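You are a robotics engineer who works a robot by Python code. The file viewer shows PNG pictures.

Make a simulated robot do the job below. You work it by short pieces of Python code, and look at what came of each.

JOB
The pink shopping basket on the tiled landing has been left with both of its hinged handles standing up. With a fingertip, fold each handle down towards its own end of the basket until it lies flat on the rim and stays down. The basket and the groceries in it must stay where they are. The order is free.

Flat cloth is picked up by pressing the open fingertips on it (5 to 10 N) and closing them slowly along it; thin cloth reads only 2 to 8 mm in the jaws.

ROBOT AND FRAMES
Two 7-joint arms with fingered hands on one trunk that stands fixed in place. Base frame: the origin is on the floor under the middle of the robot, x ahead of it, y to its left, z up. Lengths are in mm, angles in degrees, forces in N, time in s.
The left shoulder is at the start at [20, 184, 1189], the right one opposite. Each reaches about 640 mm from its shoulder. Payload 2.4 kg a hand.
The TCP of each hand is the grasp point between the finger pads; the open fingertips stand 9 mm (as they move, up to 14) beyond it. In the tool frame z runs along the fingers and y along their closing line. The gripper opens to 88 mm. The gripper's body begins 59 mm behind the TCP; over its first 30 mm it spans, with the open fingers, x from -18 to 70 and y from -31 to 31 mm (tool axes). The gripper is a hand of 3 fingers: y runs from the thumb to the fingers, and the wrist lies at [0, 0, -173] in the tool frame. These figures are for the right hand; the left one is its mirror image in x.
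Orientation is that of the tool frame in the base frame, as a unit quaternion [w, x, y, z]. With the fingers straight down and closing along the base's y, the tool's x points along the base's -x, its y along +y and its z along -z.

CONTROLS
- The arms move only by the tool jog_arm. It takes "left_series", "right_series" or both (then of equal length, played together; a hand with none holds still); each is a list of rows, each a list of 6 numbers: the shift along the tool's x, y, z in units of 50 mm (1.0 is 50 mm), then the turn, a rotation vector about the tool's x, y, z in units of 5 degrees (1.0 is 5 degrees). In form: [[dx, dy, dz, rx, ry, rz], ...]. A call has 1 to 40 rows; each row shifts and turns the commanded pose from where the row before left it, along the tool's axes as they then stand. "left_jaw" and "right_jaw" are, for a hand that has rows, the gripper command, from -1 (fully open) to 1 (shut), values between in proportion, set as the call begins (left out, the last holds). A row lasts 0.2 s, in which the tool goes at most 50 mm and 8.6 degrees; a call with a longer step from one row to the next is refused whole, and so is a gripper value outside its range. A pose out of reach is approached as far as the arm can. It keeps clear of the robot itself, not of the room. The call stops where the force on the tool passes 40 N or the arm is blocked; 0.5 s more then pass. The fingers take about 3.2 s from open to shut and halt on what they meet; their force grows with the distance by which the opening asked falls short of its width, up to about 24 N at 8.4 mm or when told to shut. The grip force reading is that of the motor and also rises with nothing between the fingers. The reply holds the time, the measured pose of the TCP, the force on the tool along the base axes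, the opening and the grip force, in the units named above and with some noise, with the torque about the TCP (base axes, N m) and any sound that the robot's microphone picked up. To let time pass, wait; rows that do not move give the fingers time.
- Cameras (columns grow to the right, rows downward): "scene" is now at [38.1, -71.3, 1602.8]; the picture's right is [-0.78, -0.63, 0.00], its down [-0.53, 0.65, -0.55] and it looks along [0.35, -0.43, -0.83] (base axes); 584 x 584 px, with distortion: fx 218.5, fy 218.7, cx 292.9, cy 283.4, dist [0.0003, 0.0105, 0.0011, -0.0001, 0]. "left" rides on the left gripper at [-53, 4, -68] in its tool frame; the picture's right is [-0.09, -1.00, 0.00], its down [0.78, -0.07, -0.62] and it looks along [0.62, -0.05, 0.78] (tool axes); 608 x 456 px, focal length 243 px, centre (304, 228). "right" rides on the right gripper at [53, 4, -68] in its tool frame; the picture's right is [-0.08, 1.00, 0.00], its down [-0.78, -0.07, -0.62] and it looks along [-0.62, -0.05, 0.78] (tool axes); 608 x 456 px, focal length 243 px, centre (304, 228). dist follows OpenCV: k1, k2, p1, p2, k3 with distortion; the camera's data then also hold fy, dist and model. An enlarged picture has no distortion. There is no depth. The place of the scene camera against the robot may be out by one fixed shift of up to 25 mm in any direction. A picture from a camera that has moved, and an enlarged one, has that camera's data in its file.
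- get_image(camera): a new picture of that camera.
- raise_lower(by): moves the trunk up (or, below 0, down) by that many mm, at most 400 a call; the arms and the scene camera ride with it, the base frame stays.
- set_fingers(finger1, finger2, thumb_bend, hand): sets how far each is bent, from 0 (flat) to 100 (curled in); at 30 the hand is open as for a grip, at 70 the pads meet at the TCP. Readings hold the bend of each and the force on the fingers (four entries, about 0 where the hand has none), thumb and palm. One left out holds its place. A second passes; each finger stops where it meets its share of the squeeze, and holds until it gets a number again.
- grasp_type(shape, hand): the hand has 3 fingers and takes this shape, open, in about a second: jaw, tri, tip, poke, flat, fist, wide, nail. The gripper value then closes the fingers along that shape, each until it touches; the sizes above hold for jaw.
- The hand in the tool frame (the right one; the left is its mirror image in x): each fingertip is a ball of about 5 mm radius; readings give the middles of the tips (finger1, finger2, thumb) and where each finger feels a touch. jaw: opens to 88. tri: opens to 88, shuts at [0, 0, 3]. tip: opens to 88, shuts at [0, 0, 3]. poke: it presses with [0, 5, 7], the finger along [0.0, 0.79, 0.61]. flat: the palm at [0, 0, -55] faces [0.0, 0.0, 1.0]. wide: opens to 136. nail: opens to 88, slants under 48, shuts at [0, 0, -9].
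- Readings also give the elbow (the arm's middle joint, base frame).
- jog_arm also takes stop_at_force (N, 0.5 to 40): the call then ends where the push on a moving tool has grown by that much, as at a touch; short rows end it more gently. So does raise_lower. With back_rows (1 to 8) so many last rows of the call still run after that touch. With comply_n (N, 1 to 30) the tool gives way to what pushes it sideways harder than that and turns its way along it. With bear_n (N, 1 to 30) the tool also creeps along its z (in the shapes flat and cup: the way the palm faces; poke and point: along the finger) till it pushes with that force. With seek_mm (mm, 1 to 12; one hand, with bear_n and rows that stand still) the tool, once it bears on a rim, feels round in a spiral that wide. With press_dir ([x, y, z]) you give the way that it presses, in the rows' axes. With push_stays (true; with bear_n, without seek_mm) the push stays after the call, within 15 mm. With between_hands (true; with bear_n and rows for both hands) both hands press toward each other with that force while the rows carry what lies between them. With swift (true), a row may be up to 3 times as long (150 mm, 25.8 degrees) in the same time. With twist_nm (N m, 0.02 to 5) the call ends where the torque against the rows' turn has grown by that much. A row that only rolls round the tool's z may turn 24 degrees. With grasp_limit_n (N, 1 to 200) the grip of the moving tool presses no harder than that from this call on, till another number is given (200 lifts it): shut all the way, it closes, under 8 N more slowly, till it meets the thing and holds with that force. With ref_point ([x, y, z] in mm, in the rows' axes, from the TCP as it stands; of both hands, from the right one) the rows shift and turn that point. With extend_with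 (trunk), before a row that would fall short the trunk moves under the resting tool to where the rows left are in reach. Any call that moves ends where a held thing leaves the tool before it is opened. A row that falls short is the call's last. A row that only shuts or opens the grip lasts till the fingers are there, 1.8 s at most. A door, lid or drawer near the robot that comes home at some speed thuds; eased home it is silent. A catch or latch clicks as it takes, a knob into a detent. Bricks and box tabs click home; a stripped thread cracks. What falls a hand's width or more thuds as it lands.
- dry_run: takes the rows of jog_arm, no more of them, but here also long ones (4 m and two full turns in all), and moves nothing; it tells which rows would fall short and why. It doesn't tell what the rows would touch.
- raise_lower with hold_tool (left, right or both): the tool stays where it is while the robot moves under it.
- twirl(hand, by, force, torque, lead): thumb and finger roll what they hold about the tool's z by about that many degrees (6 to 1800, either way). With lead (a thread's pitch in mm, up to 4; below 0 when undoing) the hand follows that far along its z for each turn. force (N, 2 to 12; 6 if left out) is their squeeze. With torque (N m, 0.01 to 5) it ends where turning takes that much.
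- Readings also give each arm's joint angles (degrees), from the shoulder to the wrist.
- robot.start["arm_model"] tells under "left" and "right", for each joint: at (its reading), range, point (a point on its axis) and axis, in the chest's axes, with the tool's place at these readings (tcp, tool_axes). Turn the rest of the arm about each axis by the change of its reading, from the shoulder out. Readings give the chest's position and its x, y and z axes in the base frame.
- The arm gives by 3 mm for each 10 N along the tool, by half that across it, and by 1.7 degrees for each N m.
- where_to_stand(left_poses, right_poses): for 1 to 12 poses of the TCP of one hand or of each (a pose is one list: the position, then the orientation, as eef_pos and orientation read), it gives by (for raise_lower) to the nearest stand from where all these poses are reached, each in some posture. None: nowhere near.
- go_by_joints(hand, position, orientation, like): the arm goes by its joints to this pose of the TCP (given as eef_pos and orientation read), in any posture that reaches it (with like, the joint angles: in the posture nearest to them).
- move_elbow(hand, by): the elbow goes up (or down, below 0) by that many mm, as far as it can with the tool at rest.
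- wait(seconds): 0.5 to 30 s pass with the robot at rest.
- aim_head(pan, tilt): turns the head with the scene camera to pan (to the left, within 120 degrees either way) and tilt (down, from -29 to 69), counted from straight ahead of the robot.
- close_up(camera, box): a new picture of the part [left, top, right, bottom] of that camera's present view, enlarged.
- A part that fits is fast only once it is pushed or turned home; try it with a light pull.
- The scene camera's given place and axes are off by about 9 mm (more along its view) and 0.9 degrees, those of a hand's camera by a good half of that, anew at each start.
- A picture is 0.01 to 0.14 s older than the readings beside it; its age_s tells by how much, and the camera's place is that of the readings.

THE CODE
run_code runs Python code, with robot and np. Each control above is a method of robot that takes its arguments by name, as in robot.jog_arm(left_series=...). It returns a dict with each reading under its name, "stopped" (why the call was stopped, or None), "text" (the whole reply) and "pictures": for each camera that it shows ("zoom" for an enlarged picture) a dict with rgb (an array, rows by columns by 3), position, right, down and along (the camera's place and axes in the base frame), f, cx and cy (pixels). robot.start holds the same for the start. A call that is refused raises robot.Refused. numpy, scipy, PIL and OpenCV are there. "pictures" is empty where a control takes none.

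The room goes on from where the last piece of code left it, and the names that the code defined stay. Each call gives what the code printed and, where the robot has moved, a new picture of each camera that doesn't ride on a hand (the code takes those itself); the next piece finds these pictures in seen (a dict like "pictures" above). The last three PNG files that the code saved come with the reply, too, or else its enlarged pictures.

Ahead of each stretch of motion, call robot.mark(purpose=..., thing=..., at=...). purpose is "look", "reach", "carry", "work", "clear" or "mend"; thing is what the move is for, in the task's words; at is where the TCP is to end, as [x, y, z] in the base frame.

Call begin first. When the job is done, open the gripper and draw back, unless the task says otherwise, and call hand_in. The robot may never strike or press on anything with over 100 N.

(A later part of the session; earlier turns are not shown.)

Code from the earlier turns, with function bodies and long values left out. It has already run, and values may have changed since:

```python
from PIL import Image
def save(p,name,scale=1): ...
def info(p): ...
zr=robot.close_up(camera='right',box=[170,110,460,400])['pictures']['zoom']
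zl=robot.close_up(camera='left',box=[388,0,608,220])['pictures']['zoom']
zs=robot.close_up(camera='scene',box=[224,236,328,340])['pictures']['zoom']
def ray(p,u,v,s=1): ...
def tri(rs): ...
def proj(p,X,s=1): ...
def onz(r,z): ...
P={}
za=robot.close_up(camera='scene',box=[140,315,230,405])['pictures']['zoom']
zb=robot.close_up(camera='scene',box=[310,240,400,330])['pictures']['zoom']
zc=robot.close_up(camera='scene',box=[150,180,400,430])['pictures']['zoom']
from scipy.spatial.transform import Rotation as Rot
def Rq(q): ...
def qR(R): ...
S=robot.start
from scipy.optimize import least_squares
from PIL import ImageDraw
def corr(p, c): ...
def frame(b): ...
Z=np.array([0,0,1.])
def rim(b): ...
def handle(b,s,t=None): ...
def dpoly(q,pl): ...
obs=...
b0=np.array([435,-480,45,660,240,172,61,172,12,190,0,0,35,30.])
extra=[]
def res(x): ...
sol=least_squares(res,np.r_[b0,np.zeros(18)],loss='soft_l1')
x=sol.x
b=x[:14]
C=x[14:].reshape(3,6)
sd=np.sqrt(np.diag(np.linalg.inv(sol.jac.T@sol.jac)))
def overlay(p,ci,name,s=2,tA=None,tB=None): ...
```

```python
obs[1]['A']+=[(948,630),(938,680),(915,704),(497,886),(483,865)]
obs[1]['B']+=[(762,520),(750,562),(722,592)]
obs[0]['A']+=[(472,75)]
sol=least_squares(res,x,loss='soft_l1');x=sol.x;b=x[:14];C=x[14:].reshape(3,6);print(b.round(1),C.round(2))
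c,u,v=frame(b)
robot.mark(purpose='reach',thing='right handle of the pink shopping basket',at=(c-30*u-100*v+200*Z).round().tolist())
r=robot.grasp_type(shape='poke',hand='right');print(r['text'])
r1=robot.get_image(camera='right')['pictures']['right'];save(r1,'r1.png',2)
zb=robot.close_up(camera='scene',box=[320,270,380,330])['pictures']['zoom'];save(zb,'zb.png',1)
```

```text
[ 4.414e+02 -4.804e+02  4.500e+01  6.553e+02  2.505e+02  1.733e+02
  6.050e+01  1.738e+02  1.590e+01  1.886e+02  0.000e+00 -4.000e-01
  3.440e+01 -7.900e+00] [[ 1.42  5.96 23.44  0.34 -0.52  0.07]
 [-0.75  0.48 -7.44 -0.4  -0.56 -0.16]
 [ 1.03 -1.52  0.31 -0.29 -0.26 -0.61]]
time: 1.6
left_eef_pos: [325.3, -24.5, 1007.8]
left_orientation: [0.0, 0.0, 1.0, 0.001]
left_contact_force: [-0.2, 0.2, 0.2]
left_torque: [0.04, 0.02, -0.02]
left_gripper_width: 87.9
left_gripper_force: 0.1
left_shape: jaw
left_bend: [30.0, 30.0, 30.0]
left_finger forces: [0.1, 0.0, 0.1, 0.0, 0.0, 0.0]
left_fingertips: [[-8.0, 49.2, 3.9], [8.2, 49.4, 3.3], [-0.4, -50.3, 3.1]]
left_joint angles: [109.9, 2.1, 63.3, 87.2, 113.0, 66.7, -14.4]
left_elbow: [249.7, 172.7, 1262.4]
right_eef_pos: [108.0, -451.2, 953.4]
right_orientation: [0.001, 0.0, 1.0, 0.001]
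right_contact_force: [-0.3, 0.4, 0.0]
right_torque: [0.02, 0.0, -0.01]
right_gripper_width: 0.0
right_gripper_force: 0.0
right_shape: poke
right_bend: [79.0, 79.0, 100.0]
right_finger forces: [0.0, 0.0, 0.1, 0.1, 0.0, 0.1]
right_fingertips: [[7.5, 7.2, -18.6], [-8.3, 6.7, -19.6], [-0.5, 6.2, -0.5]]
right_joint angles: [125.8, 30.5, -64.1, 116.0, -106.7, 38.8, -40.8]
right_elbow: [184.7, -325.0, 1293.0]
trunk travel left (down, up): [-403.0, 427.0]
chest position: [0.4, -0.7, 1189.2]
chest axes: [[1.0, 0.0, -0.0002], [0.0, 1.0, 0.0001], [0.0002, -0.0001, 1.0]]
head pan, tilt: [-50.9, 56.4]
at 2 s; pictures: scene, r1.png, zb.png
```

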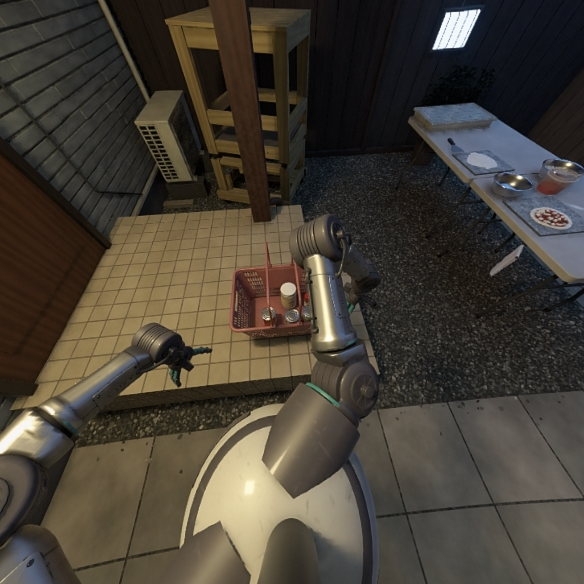

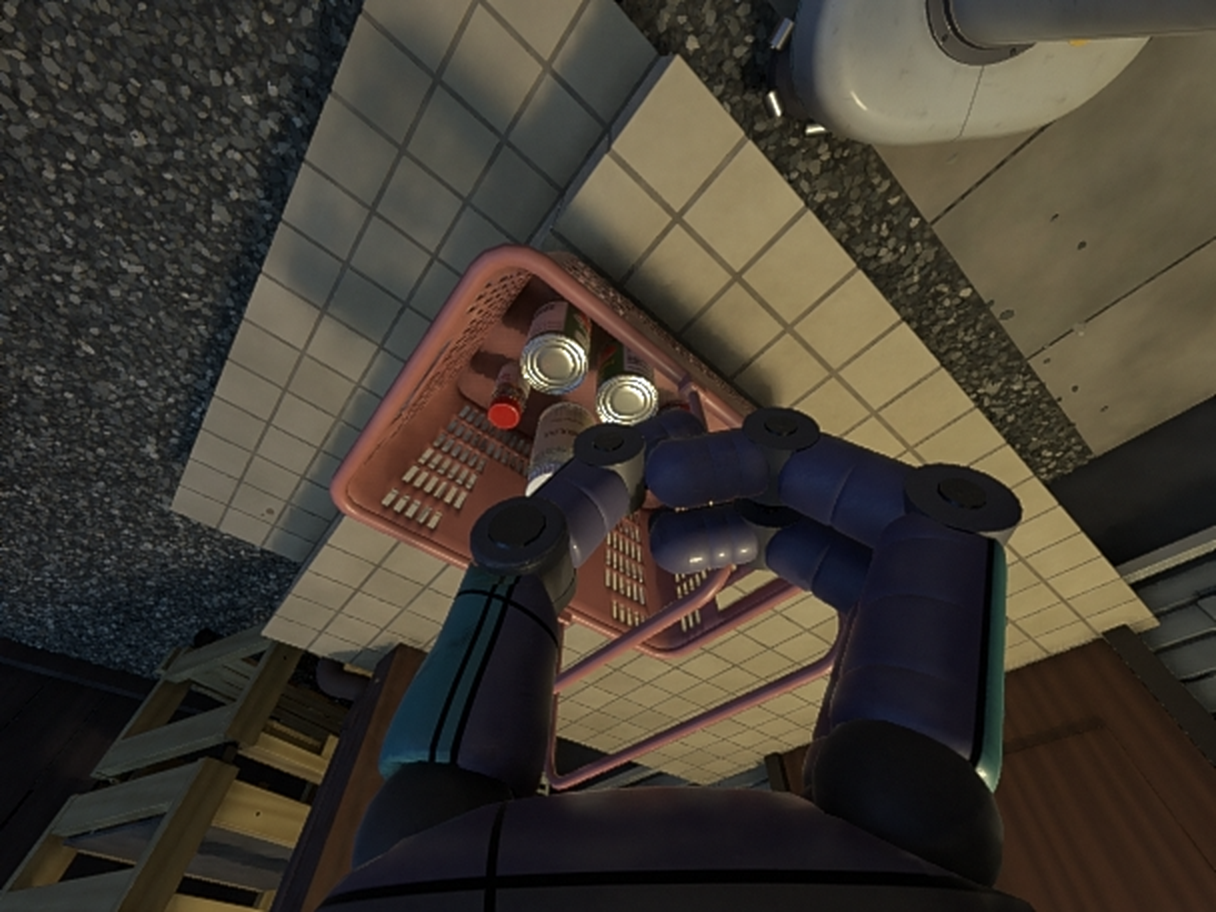

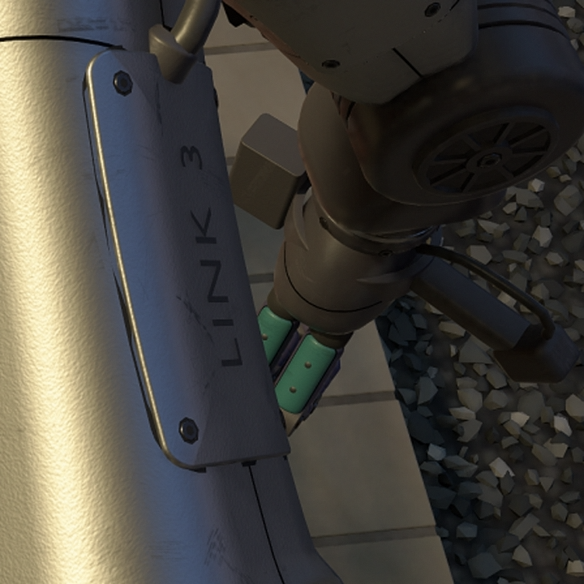

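```python
np.set_printoptions(suppress=True,linewidth=150)
st=r
def pose(r): return np.array(r['right_eef_pos'],float),Rq(r['right_orientation'])
p0,R0=pose(st)
for n,(uu,vv,xx) in dict(thD=(607,441,7),thM=(517,527,7.5),thT=(680,434,0),f1D=(778,427,15),f1M=(960,492,15.5),f1T=(681,472,8),f2T=(681,540,-8)).items():
    o,d=ray(r1,uu,vv,2);o=R0.T@(o-p0);d=R0.T@d;print(n,(o+d*(xx-o[0])/d[0]).round(1))
print('cam in tool',R0.T@(np.array(r1['position'])-p0))
print(proj(r1,p0+np.array(st['right_fingertips'])@R0.T,2).round(), proj(corr(r1,C[1]),p0+np.array(st['right_fingertips'])@R0.T,2).round())
def ori(ydir,tu,tv):
    z=-Z+u*np.tan(np.radians(tu))+v*np.tan(np.radians(tv));z/=np.linalg.norm(z)
    y=ydir-z*(ydir@z);y/=np.linalg.norm(y);return np.array([np.cross(y,z),y,z]).T
TIP=np.array([-0.3,6.2,-0.5])
def arc(s,t,vp,R,gap=11,dr=0):
    c,u,v=frame(b);t=np.radians(t);o=c+s*b[6]*u+14*Z+vp*v;rad=b[8]+b[9]-14+dr
    e=Z*np.cos(t)+s*u*np.sin(t);n=-Z*np.sin(t)+s*u*np.cos(t)
    return o+rad*e-gap*n-R@TIP
RB=lambda t: ori(-v,25-20*t/90,0)
RA=lambda t: ori(u,18,12+12*t/90)
poses=[]
for s,Rf in ((-1,RB),(1,RA)):
    for t in (0,30,60,90):
        R=Rf(t);p=arc(s,t,-120,R);poses.append(p.tolist()+qR(R));w=p-173*R[:,2]
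        print(s,t,p.round(),w.round(),[int(np.linalg.norm(w-[20,-184,zz])) for zz in (1189,1050,990,950,900)])
print(robot.where_to_stand(right_poses=poses)['text'])
```

```text
thD [  7.   -0.2 -10. ]
thM [  7.5 -11.  -26.9]
thT [ 0.  11.7  0.1]
f1D [ 15.   20.9 -20.4]
f1M [ 15.5  34.4 -33.5]
f1T [  8.    9.6 -19.3]
f2T [ -8.   10.  -16.7]
cam in tool [ 49.46470847   3.83529153 -67.69152942]
[[662. 473.]
 [661. 557.]
 [648. 441.]] [[666. 465.]
 [665. 542.]
 [654. 436.]]
-1 0 [ 326. -435.  859.] [ 274. -487. 1016.] [431, 396, 395, 400, 411]
-1 30 [ 257. -503.  839.] [ 219. -542. 1003.] [449, 411, 409, 412, 422]
-1 60 [ 205. -555.  774.] [ 180. -580.  943.] [493, 440, 429, 427, 429]
-1 90 [ 183. -577.  680.] [ 173. -588.  852.] [547, 475, 453, 442, 434]
1 0 [ 388. -365.  857.] [ 326. -378. 1019.] [400, 363, 363, 368, 381]
1 30 [ 456. -297.  837.] [ 388. -301.  996.] [431, 389, 385, 388, 397]
1 60 [ 508. -245.  772.] [ 433. -240.  927.] [491, 434, 421, 417, 417]
1 90 [ 531. -223.  678.] [ 448. -210.  830.] [559, 482, 457, 445, 434]
by: -300.0
at 2 s; pictures: scene
```

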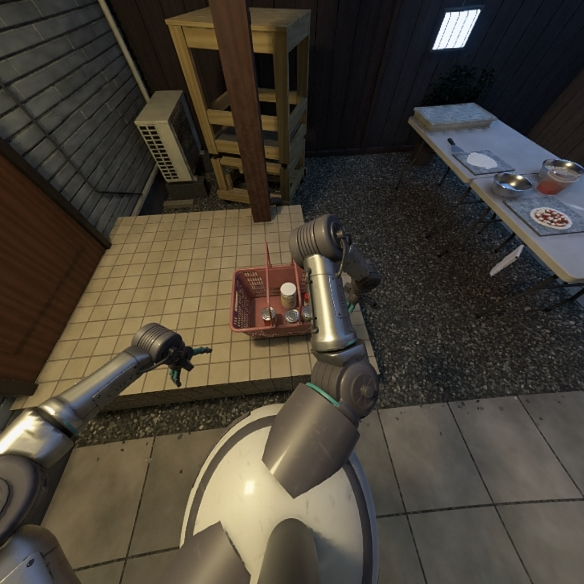

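```python
from scipy.spatial.transform import Slerp
def rows_from(p,R,poses):
    rows=[]
    for q,Q in poses:
        rows.append(list(map(float,np.r_[R.T@(q-p)/50,np.degrees(Rot.from_matrix(R.T@Q).as_rotvec())/5])));p,R=q,Q
    return rows
def ease(n): 
    t=np.arange(1,n+1)/n; return .6*(3*t*t-2*t**3)+.4*t
def bez(pts,t):
    pts=[np.array(p,float) for p in pts]
    while len(pts)>1: pts=[a*(1-t)+b_*t for a,b_ in zip(pts[:-1],pts[1:])]
    return pts[0]
def path(pts,Ra,Rb,n):
    sl=Slerp([0,1],Rot.from_matrix([Ra,Rb]));return [(bez(pts,t),sl(min(t,1)).as_matrix()) for t in ease(n)]
def W(uu,vv,zz): 
    c,u,v=frame(b);return np.r_[c[:2],0]+uu*u+vv*v+zz*Z
def Bk(p):
    c,u,v=frame(b);d=np.array(p)-c;return np.array([d@u,d@v,p[2]]).round(1)
def rep(r):
    p,R=pose(r);F=np.array(r['right_contact_force'])
    print('t',r['time'],'stop',r['stopped'],'tip(b)',Bk(p+R@np.array(r['right_fingertips'][2])),'F(u,v,z)',np.round([F@u,F@v,F[2]],1),'ff',r['right_finger forces'],'q',r['right_joint angles'],'elb',r['right_elbow'],'chest',r['chest position'][2])
p,R=pose(st);goal=W(-12,-120,895)-RB(0)@TIP
rows=rows_from(p,R,path([p,(p+goal)/2+25*Z,goal],R,RB(0),11))
d=robot.dry_run(right_series=rows);print(d['text'])
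```

```text
every row is in reach
right fingertips at the last pose, as now bent (base frame): [[337.0, -415.0, 908.0], [348.0, -404.0, 914.0], [349.0, -404.0, 893.0]]
at 2 s; pictures: scene
```

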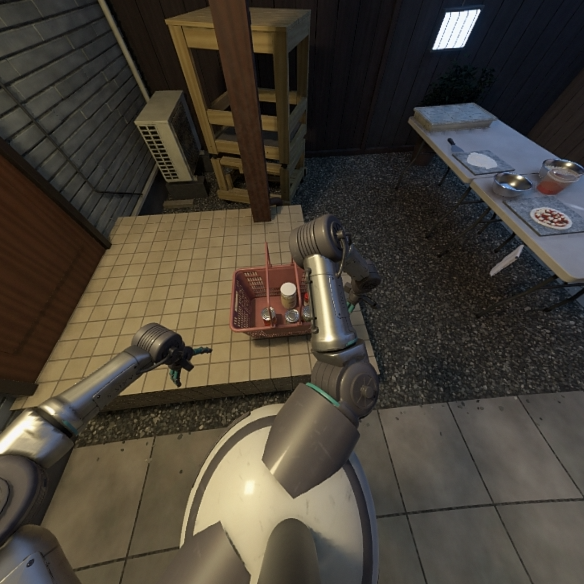

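```python
RB=lambda t: ori(-v,-25+15*t/90,0)
poses=[arc(s,t,-120,Rf(t)).tolist()+qR(Rf(t)) for s,Rf in ((-1,RB),(1,RA)) for t in (0,30,60,92)]
print(robot.where_to_stand(right_poses=poses)['text'])
p,R=pose(st);goal=W(-20,-120,895)-RB(0)@TIP
rows=rows_from(p,R,path([p,(p+goal)/2+25*Z,goal],R,RB(0),10))
d=robot.dry_run(right_series=rows);print(d['text'])
if d['text'].startswith('every row'):
    robot.mark(purpose='reach',thing='right handle of the pink shopping basket',at=goal.round().tolist())
    st=robot.jog_arm(right_series=rows);rep(st);print(goal,st['right_eef_pos'])
    r2=robot.get_image(camera='right')['pictures']['right'];save(r2,'r2.png',2)
    b[13]=22;overlay(r2,1,'o1.png')
```

```text
by: -300.0
every row is in reach
right fingertips at the last pose, as now bent (base frame): [[343.0, -409.0, 915.0], [353.0, -399.0, 908.0], [343.0, -411.0, 893.0]]
t 4.1 stop None tip(b) [ -21.6 -112.7  889.6] F(u,v,z) [-0.1  0.2  0. ] ff [0.0, 0.0, 0.0, 0.0, 0.1, 0.0] q [81.9, 4.4, -60.2, 47.2, -132.8, 63.9, 7.5] elb [253.2, -223.5, 1142.2] chest 1189.2
[ 346.46882199 -414.35300055  894.67363159] [347.8, -414.7, 892.2]
at 4 s; pictures: scene, r2.png, o1.png
```

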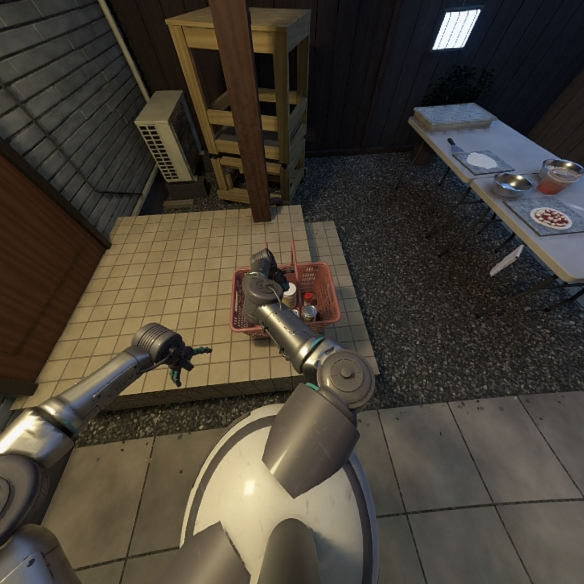

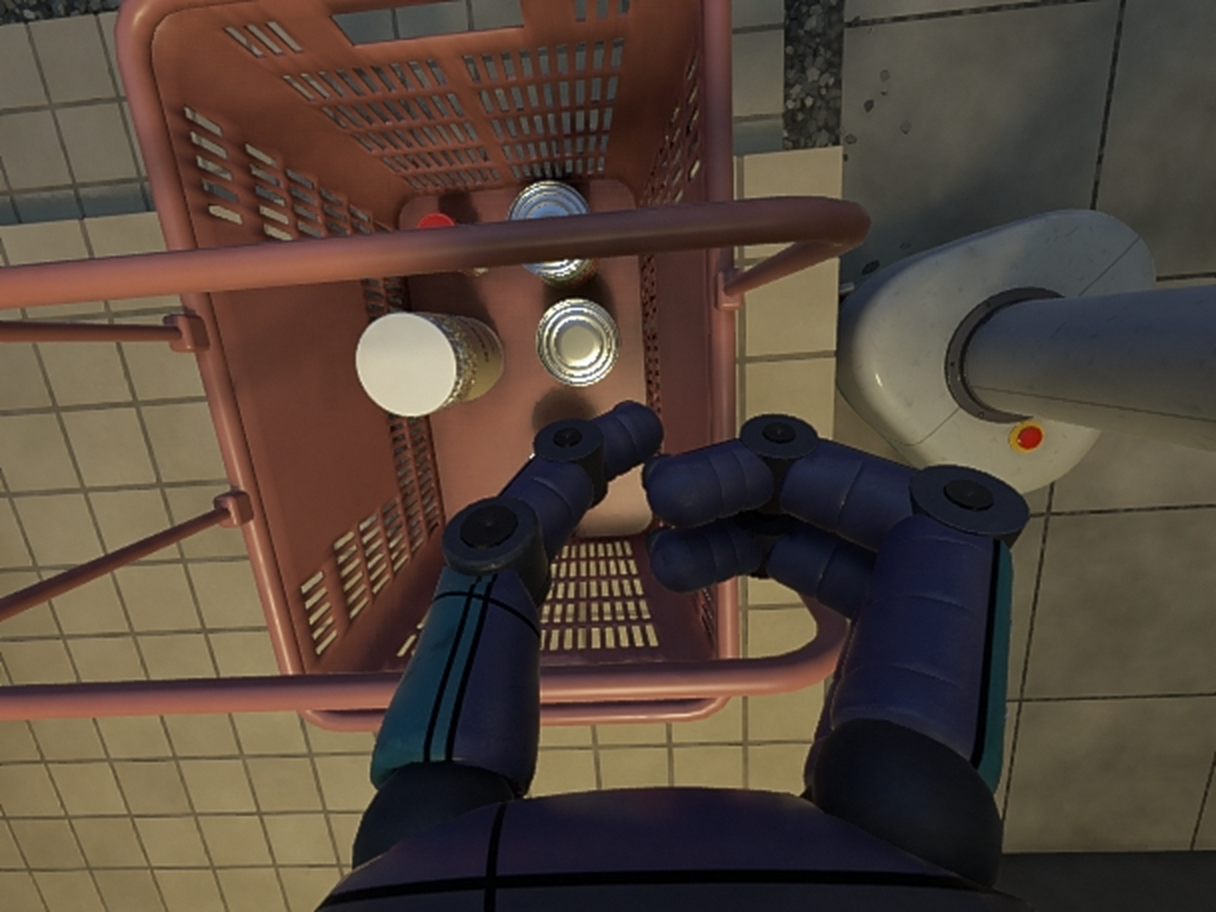

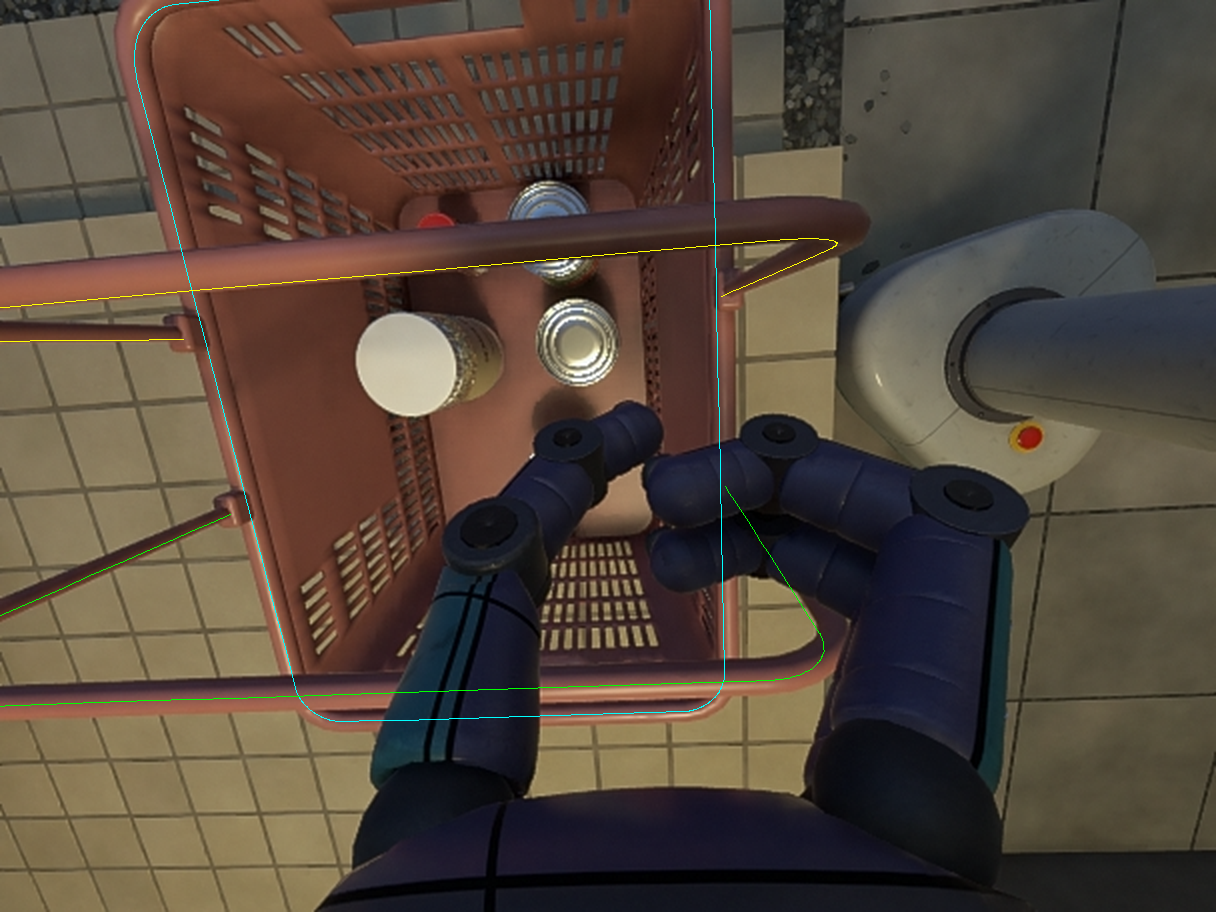

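```python
print(st['right_fingertips'],st['right_bend'])
st2=st
zs2=robot.close_up(camera='scene',box=[224,228,348,352])['pictures']['zoom'];save(zs2,'zs2.png',2)
obs.append(dict(p=r2,c=1,s=2,sig=2,pts=dict(Af=(226,512),Bn=(730,288),Bf=(177,333)),
  rim=[(135,60),(150,130),(171,210),(217,400),(234,460),(266,580),(283,640),(360,720),(600,716),(680,713),(717,30),(719,150),(724,380),(728,620)],
  A=[(150,547),(40,594),(20,702),(200,696),(360,691),(570,685),(700,679),(770,675),(812,663),(830,640)],
  B=[(20,331),(120,333),(20,286),(200,270),(400,252),(620,232),(740,222),(810,218),(848,223),(780,267)]))
def tipobs(pic,r,uv,sig=5):
    p,R=pose(r);X=p+np.array(r['right_fingertips'])@R.T
    return lambda b,C: ((proj(corr(pic,C[1]),X,2)-np.array(uv))/sig).ravel()
extra[:]=[tipobs(r2,st2,[(681,490),(680,559),(634,431)],8)]
x[13]=25
sol=least_squares(res,x,loss='soft_l1');x=sol.x;b=x[:14];C=x[14:].reshape(3,6)
sd=np.sqrt(np.diag(np.linalg.inv(sol.jac.T@sol.jac)))
for n,vv,s in zip('cx,cy,yaw,zrim,L,W,a,Wh,hb,H,tA,tB,rc,rh'.split(','),b,sd):print(n,round(vv,1),round(s,1))
print(C.round(2),np.sqrt((sol.fun**2).mean()),extra[0](b,C)*8)
c,u,v=frame(b);rep(st)
p,R=pose(st);print('cam in tool',R.T@(corr(r2,C[1])['position']-p))
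overlay(r2,1,'o1.png');overlay(zr,1,'o2.png')
```

```text
[[7.6, 7.0, -21.7], [-8.3, 6.7, -22.3], [0.5, 0.1, 3.1]] [81.0, 81.0, 34.0]
cx 439.0 1.2
cy -481.7 1.2
yaw 45.0 0.2
zrim 661.8 1.9
L 249.7 1.3
W 172.5 0.9
a 60.4 0.5
Wh 173.1 1.0
hb 16.6 1.1
H 186.0 1.6
tA -0.2 0.3
tB 0.1 0.2
rc 34.6 2.4
rh 28.6 1.6
[[ 5.25  2.11 19.02  0.32 -0.56  0.03]
 [-4.93  0.65 -8.94 -0.61 -0.3  -0.25]
 [ 3.27  0.34  0.59 -0.36 -0.1  -0.25]] 0.7929084849281894 [ 0.03263387 -4.76099549 -1.39862035 -2.85502428 -0.87389547 -1.06048125]
t 4.1 stop None tip(b) [ -18.9 -112.   889.6] F(u,v,z) [-0.1  0.2  0. ] ff [0.0, 0.0, 0.0, 0.0, 0.1, 0.0] q [81.9, 4.4, -60.2, 47.2, -132.8, 63.9, 7.5] elb [253.2, -223.5, 1142.2] chest 1189.2
cam in tool [ 58.0819166    0.66624823 -76.31989782]
at 4 s; pictures: zs2.png, o1.png, o2.png
```

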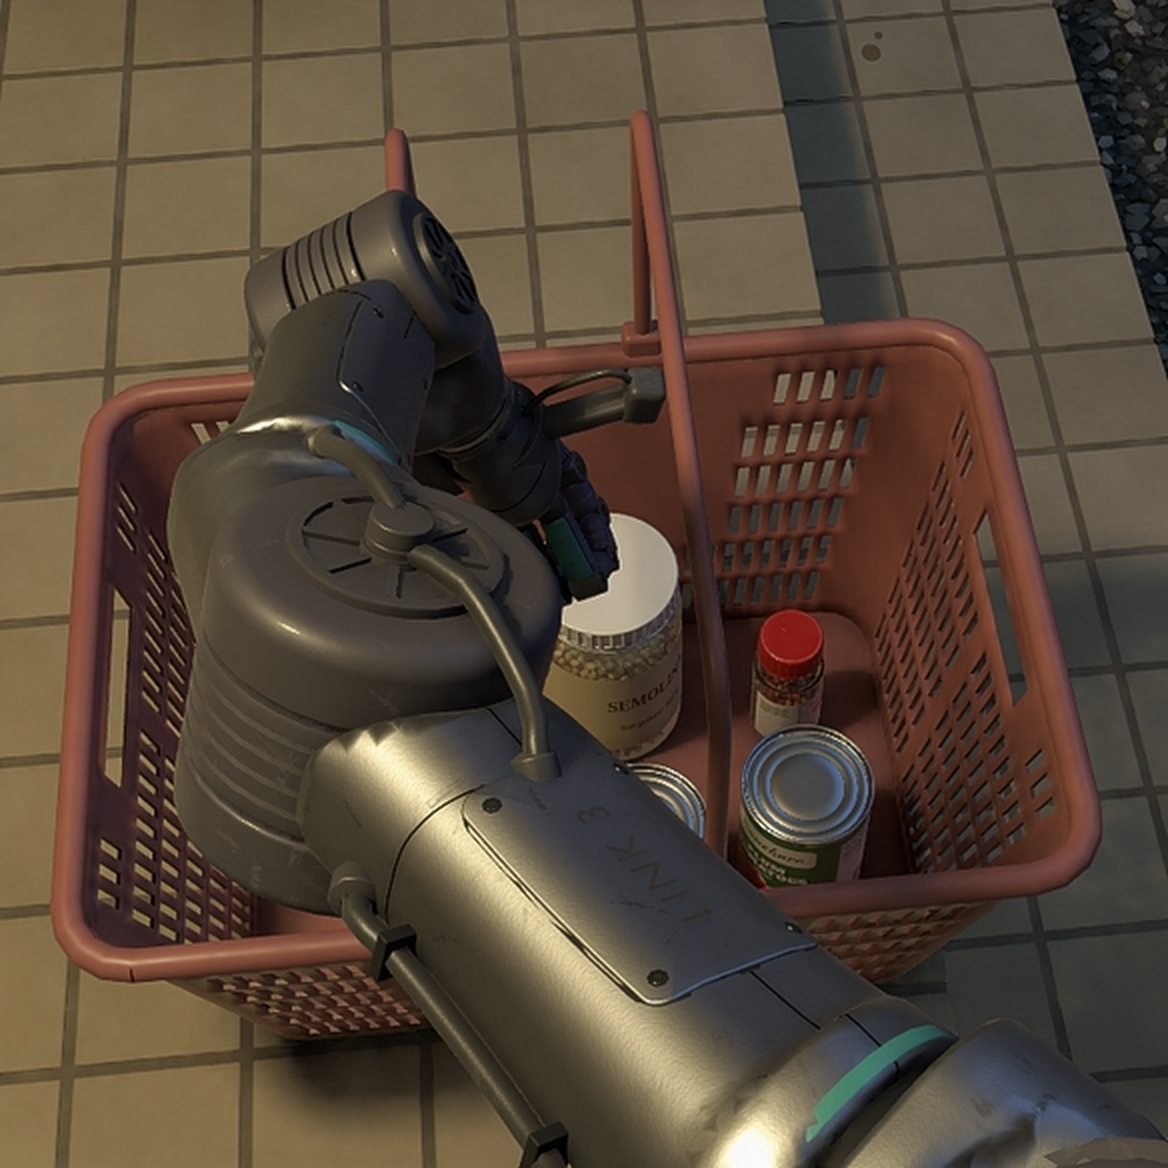

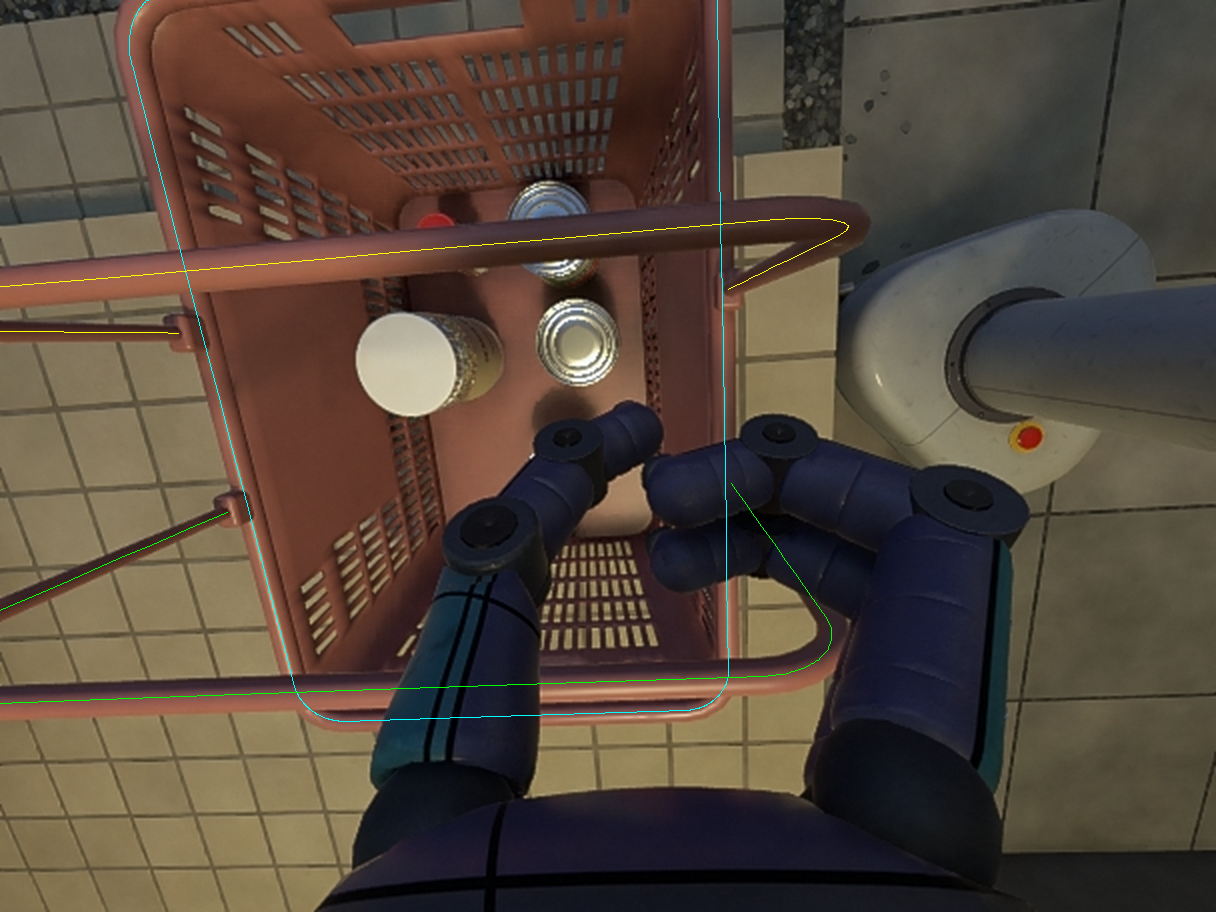

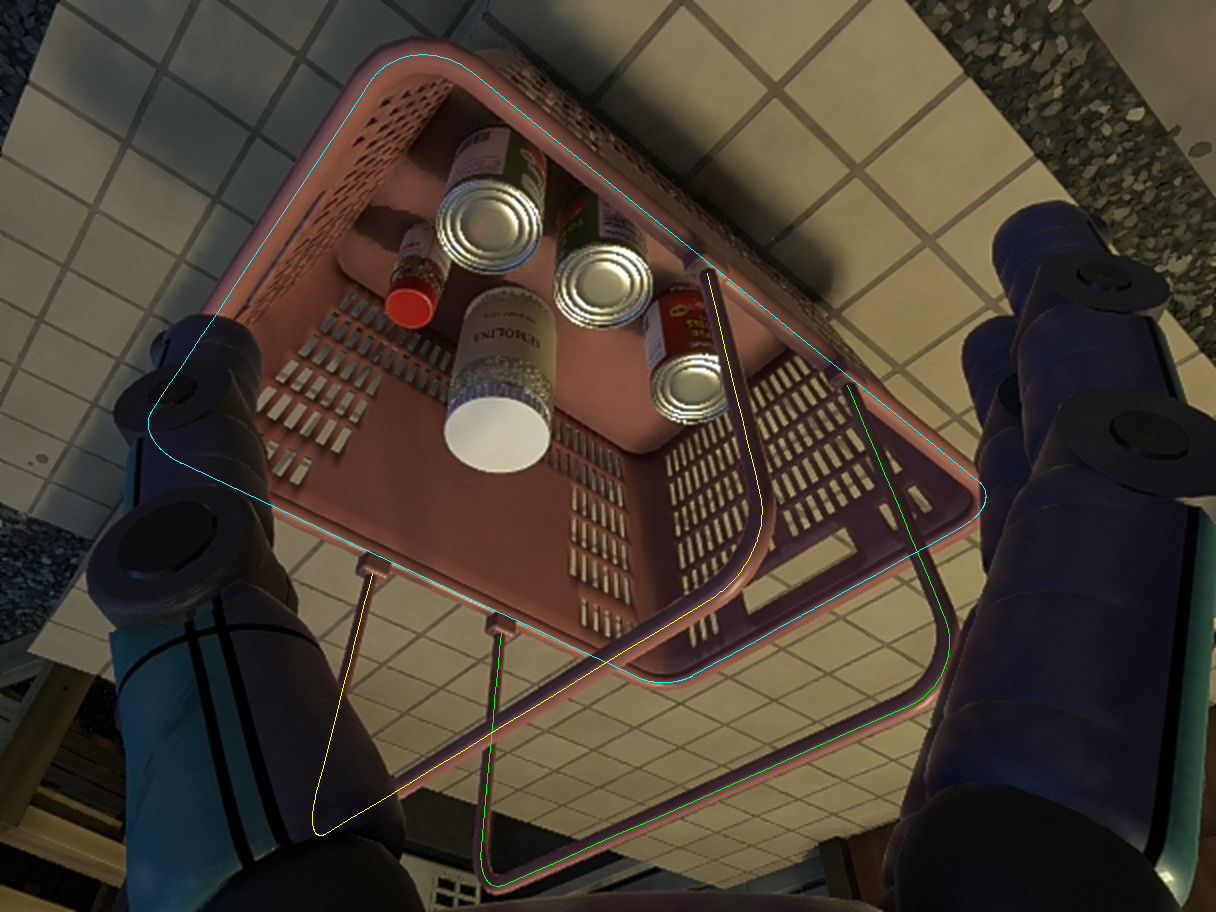

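```python
TIP=np.array([0.2,0.4,3.3])
robot.mark(purpose='reach',thing='right handle of the pink shopping basket',at=arc(-1,0,-115,RB(0)).round().tolist())
st=robot.raise_lower(by=-300,hold_tool='right');rep(st);print(st['text'])
r3=robot.get_image(camera='right')['pictures']['right'];overlay(r3,1,'o1.png')
```

```text
t 8.9 stop None tip(b) [ -20.3 -111.1  892.2] F(u,v,z) [-0.1 -0.6  0.2] ff [0.1, 0.0, 0.0, 0.0, 0.0, 0.1] q [118.9, 4.8, -73.7, 40.8, -148.1, 99.6, -3.8] elb [229.6, -230.7, 996.3] chest 889.8
time: 8.9
left_eef_pos: [326.3, -26.1, 709.5]
left_orientation: [0.0, 0.0, 1.0, 0.001]
left_contact_force: [-0.3, -0.3, 0.6]
left_torque: [0.01, 0.01, 0.04]
left_gripper_width: 87.9
left_gripper_force: 0.0
left_shape: jaw
left_bend: [30.0, 30.0, 30.0]
left_finger forces: [0.1, 0.0, 0.1, 0.0, 0.0, 0.0]
left_fingertips: [[-8.0, 49.2, 3.9], [8.2, 49.4, 3.3], [-0.4, -50.3, 3.1]]
left_joint angles: [109.8, 2.0, 63.2, 87.1, 113.0, 66.7, -14.4]
left_elbow: [249.8, 169.2, 960.2]
right_eef_pos: [347.4, -416.3, 894.8]
right_orientation: [-0.202, -0.374, 0.902, -0.083]
right_contact_force: [-0.5, 0.3, 0.2]
right_torque: [0.02, 0.05, -0.03]
right_gripper_width: 0.0
right_gripper_force: 0.0
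right_shape: poke
right_bend: [81.0, 81.0, 34.0]
right_finger forces: [0.1, 0.0, 0.0, 0.0, 0.0, 0.1]
right_fingertips: [[7.6, 7.0, -21.7], [-8.3, 6.7, -22.3], [0.5, 0.1, 3.1]]
right_joint angles: [118.9, 4.8, -73.7, 40.8, -148.1, 99.6, -3.8]
right_elbow: [229.6, -230.7, 996.3]
trunk travel left (down, up): [-103.0, 727.0]
chest position: [0.0, -1.2, 889.8]
chest axes: [[1.0, 0.0, -0.0003], [0.0, 1.0, 0.0001], [0.0003, -0.0001, 1.0]]
head pan, tilt: [-50.9, 56.4]
at 9 s; pictures: scene, o1.png
```

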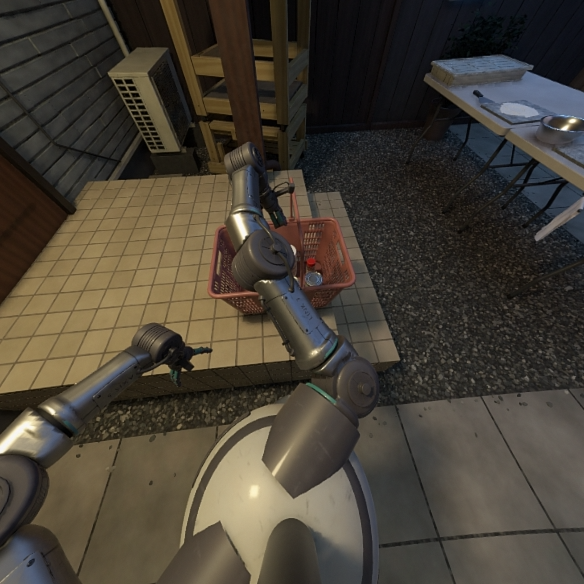

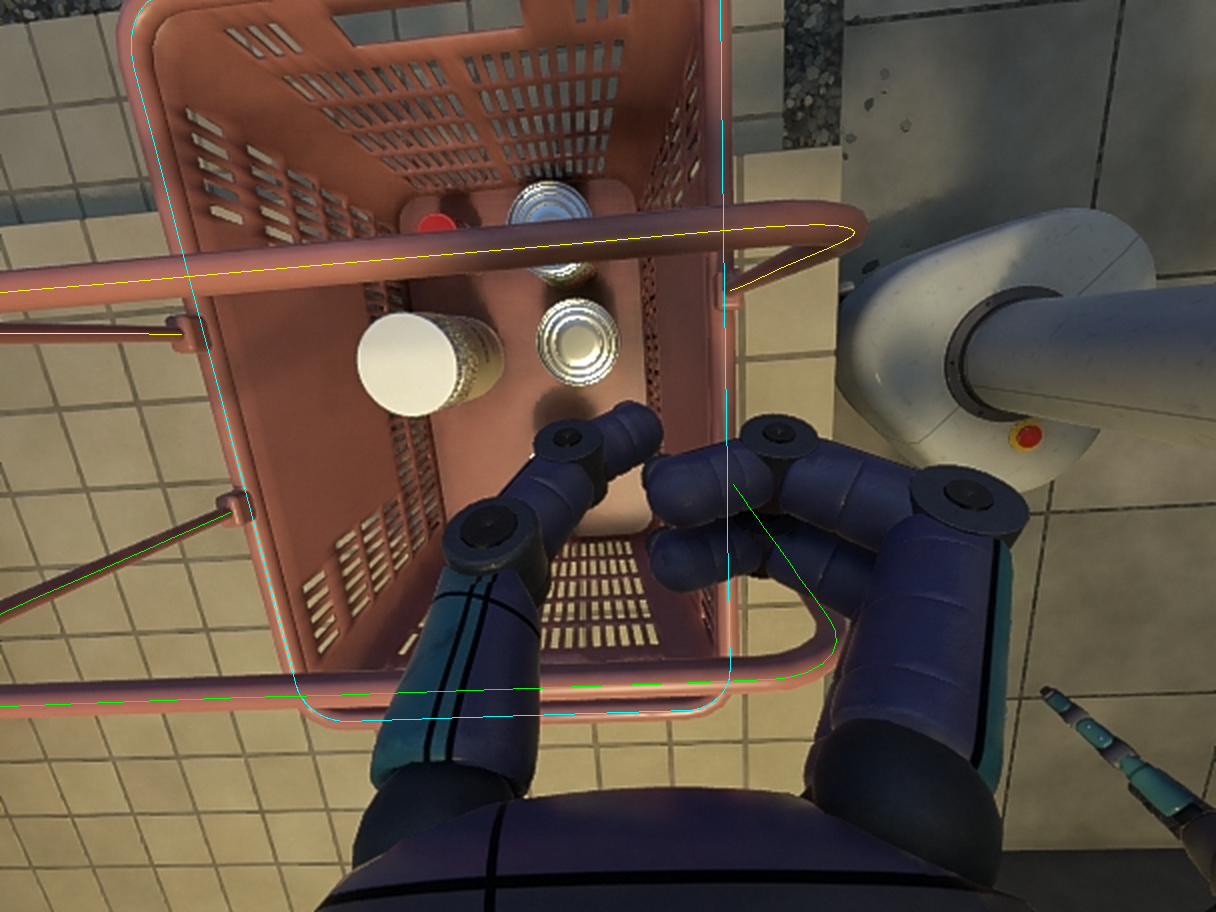

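```python
VP=-115
p,R=pose(st)
pre=arc(-1,-2,VP,RB(0),dr=-1.5)
app=path([p,pre+14*u,pre],R,RB(0),4)
full=app+[(arc(-1,t,VP,RB(t),dr=-1.5),RB(t)) for t in np.arange(2,93,5)]
d=robot.dry_run(right_series=rows_from(p,R,full));print(d['text'])
if d['text'].startswith('every row'):
    seq=app+[(arc(-1,t,VP,RB(t),dr=-1.5),RB(t)) for t in np.arange(-.5,15,1.5)]
    robot.mark(purpose='work',thing='right handle of the pink shopping basket',at=arc(-1,90,VP,RB(90)).round().tolist())
    st=robot.jog_arm(right_series=rows_from(p,R,seq),stop_at_force=6);rep(st);print(seq[-1][0],st['right_eef_pos']);print(st['text'][-900:])
    r4=robot.get_image(camera='right')['pictures']['right'];overlay(r4,1,'o1.png',tB=14.5)
```

```text
every row is in reach
right fingertips at the last pose, as now bent (base frame): [[175.0, -572.0, 705.0], [187.0, -561.0, 703.0], [183.0, -575.0, 679.0]]
t 13.1 stop None tip(b) [ -93.8 -115.8  858.5] F(u,v,z) [0.8 0.3 0.7] ff [0.1, 0.0, 0.0, 0.0, 0.0, 0.0] q [120.4, 4.3, -77.6, 64.6, -144.6, 83.0, -19.7] elb [224.1, -228.1, 1003.9] chest 887.8
[ 290.67933851 -467.97563399  862.59290134] [292.0, -465.1, 861.2]
: [[-8.0, 49.2, 3.9], [8.2, 49.4, 3.3], [-0.4, -50.3, 3.1]]
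left_joint angles: [109.9, 2.1, 63.3, 87.1, 113.1, 66.9, -14.4]
left_elbow: [250.6, 170.3, 957.4]
right_eef_pos: [292.0, -465.1, 861.2]
right_orientation: [-0.181, -0.376, 0.906, -0.075]
right_contact_force: [0.8, 0.4, 0.7]
right_torque: [-0.02, 0.04, 0.04]
right_gripper_width: 0.0
right_gripper_force: 0.1
right_shape: poke
right_bend: [81.0, 81.0, 34.0]
right_finger forces: [0.1, 0.0, 0.0, 0.0, 0.0, 0.0]
right_fingertips: [[7.6, 7.0, -21.7], [-8.3, 6.7, -22.3], [0.5, 0.1, 3.1]]
right_joint angles: [120.4, 4.3, -77.6, 64.6, -144.6, 83.0, -19.7]
right_elbow: [224.1, -228.1, 1003.9]
right joints allow a turn about the tool's z of: [200.0, -160.0]
trunk travel left (down, up): [-103.0, 727.0]
chest position: [0.0, 0.3, 887.8]
chest axes: [[1.0, 0.0, -0.0003], [0.0, 1.0, 0.0001], [0.0003, -0.0001, 1.0]]
head pan, tilt: [-50.9, 56.4]
at 13 s; pictures: scene, o1.png
```

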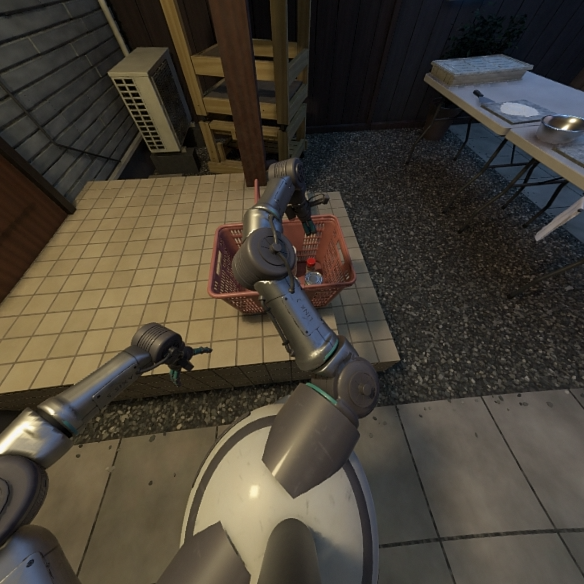

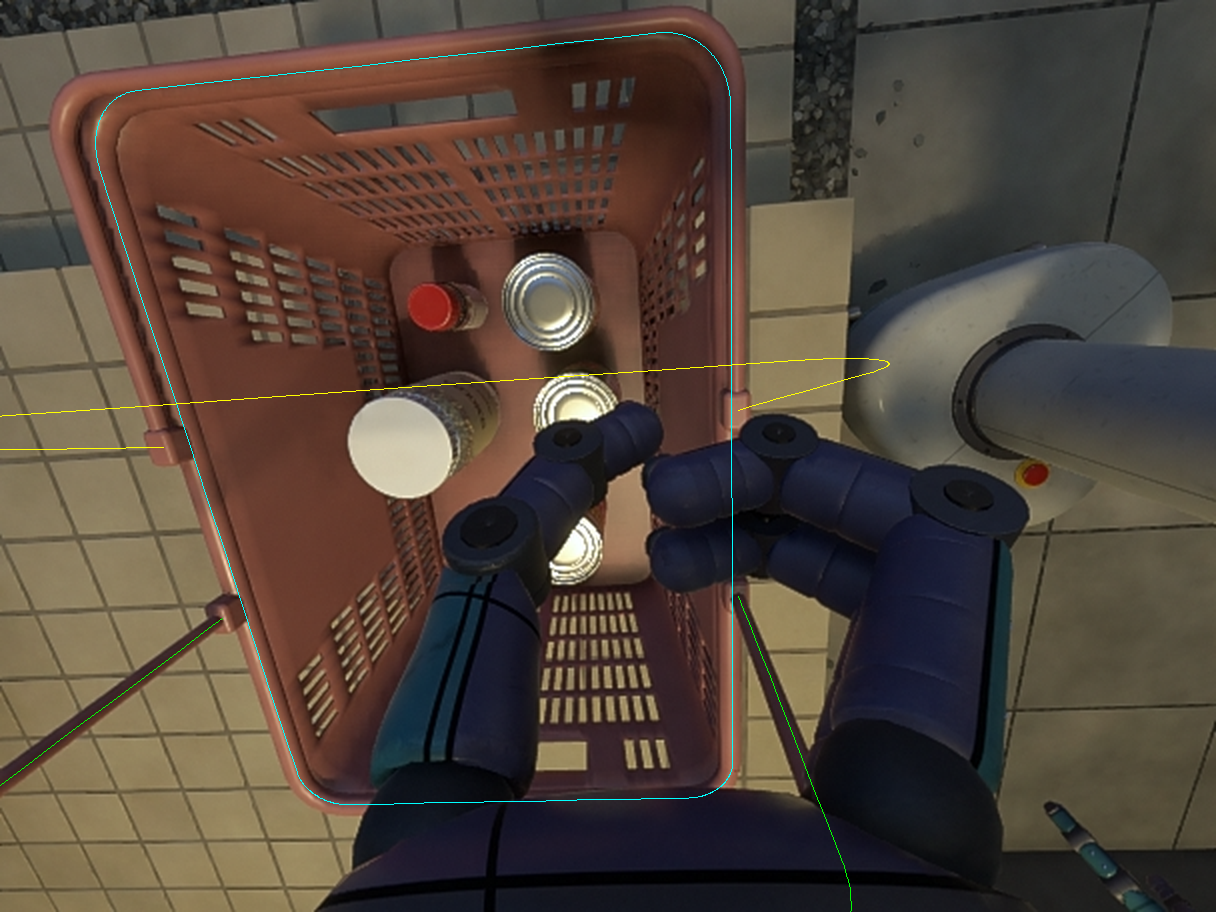

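```python
print(st['text'][:300]); print([k for k in st.keys()])
zs4=robot.close_up(camera='scene',box=[270,205,380,315])['pictures']['zoom'];save(zs4,'zs4.png',2)
zr4=robot.close_up(camera='right',box=[10,0,390,285])['pictures']['zoom'];save(zr4,'zr4.png',2)
overlay(zr4,1,'o1.png',tB=90.8)
```

```text
time: 13.1
left_eef_pos: [326.3, -26.0, 709.0]
left_orientation: [0.0, 0.0, 1.0, 0.001]
left_contact_force: [-0.8, -0.1, -0.2]
left_torque: [0.01, -0.01, 0.01]
left_gripper_width: 87.9
left_gripper_force: 0.0
left_shape: jaw
left_bend: [30.0, 30.0, 30.0]
left_finger forces: [0.1, 0.0, 0.1, 0.0, 0.0,
['stopped', 'text', 'time', 'left_eef_pos', 'left_orientation', 'left_contact_force', 'left_torque', 'left_gripper_width', 'left_gripper_force', 'left_shape', 'left_bend', 'left_finger forces', 'left_fingertips', 'left_joint angles', 'left_elbow', 'right_eef_pos', 'right_orientation', 'right_contact_force', 'right_torque', 'right_gripper_width', 'right_gripper_force', 'right_shape', 'right_bend', 'right_finger forces', 'right_fingertips', 'right_joint angles', 'right_elbow', "right joints allow a turn about the tool's z of", 'trunk travel left (down, up)', 'chest position', 'chest axes', 'head pan, tilt', 'pictures']
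at 13 s; pictures: zs4.png, zr4.png, o1.png
```

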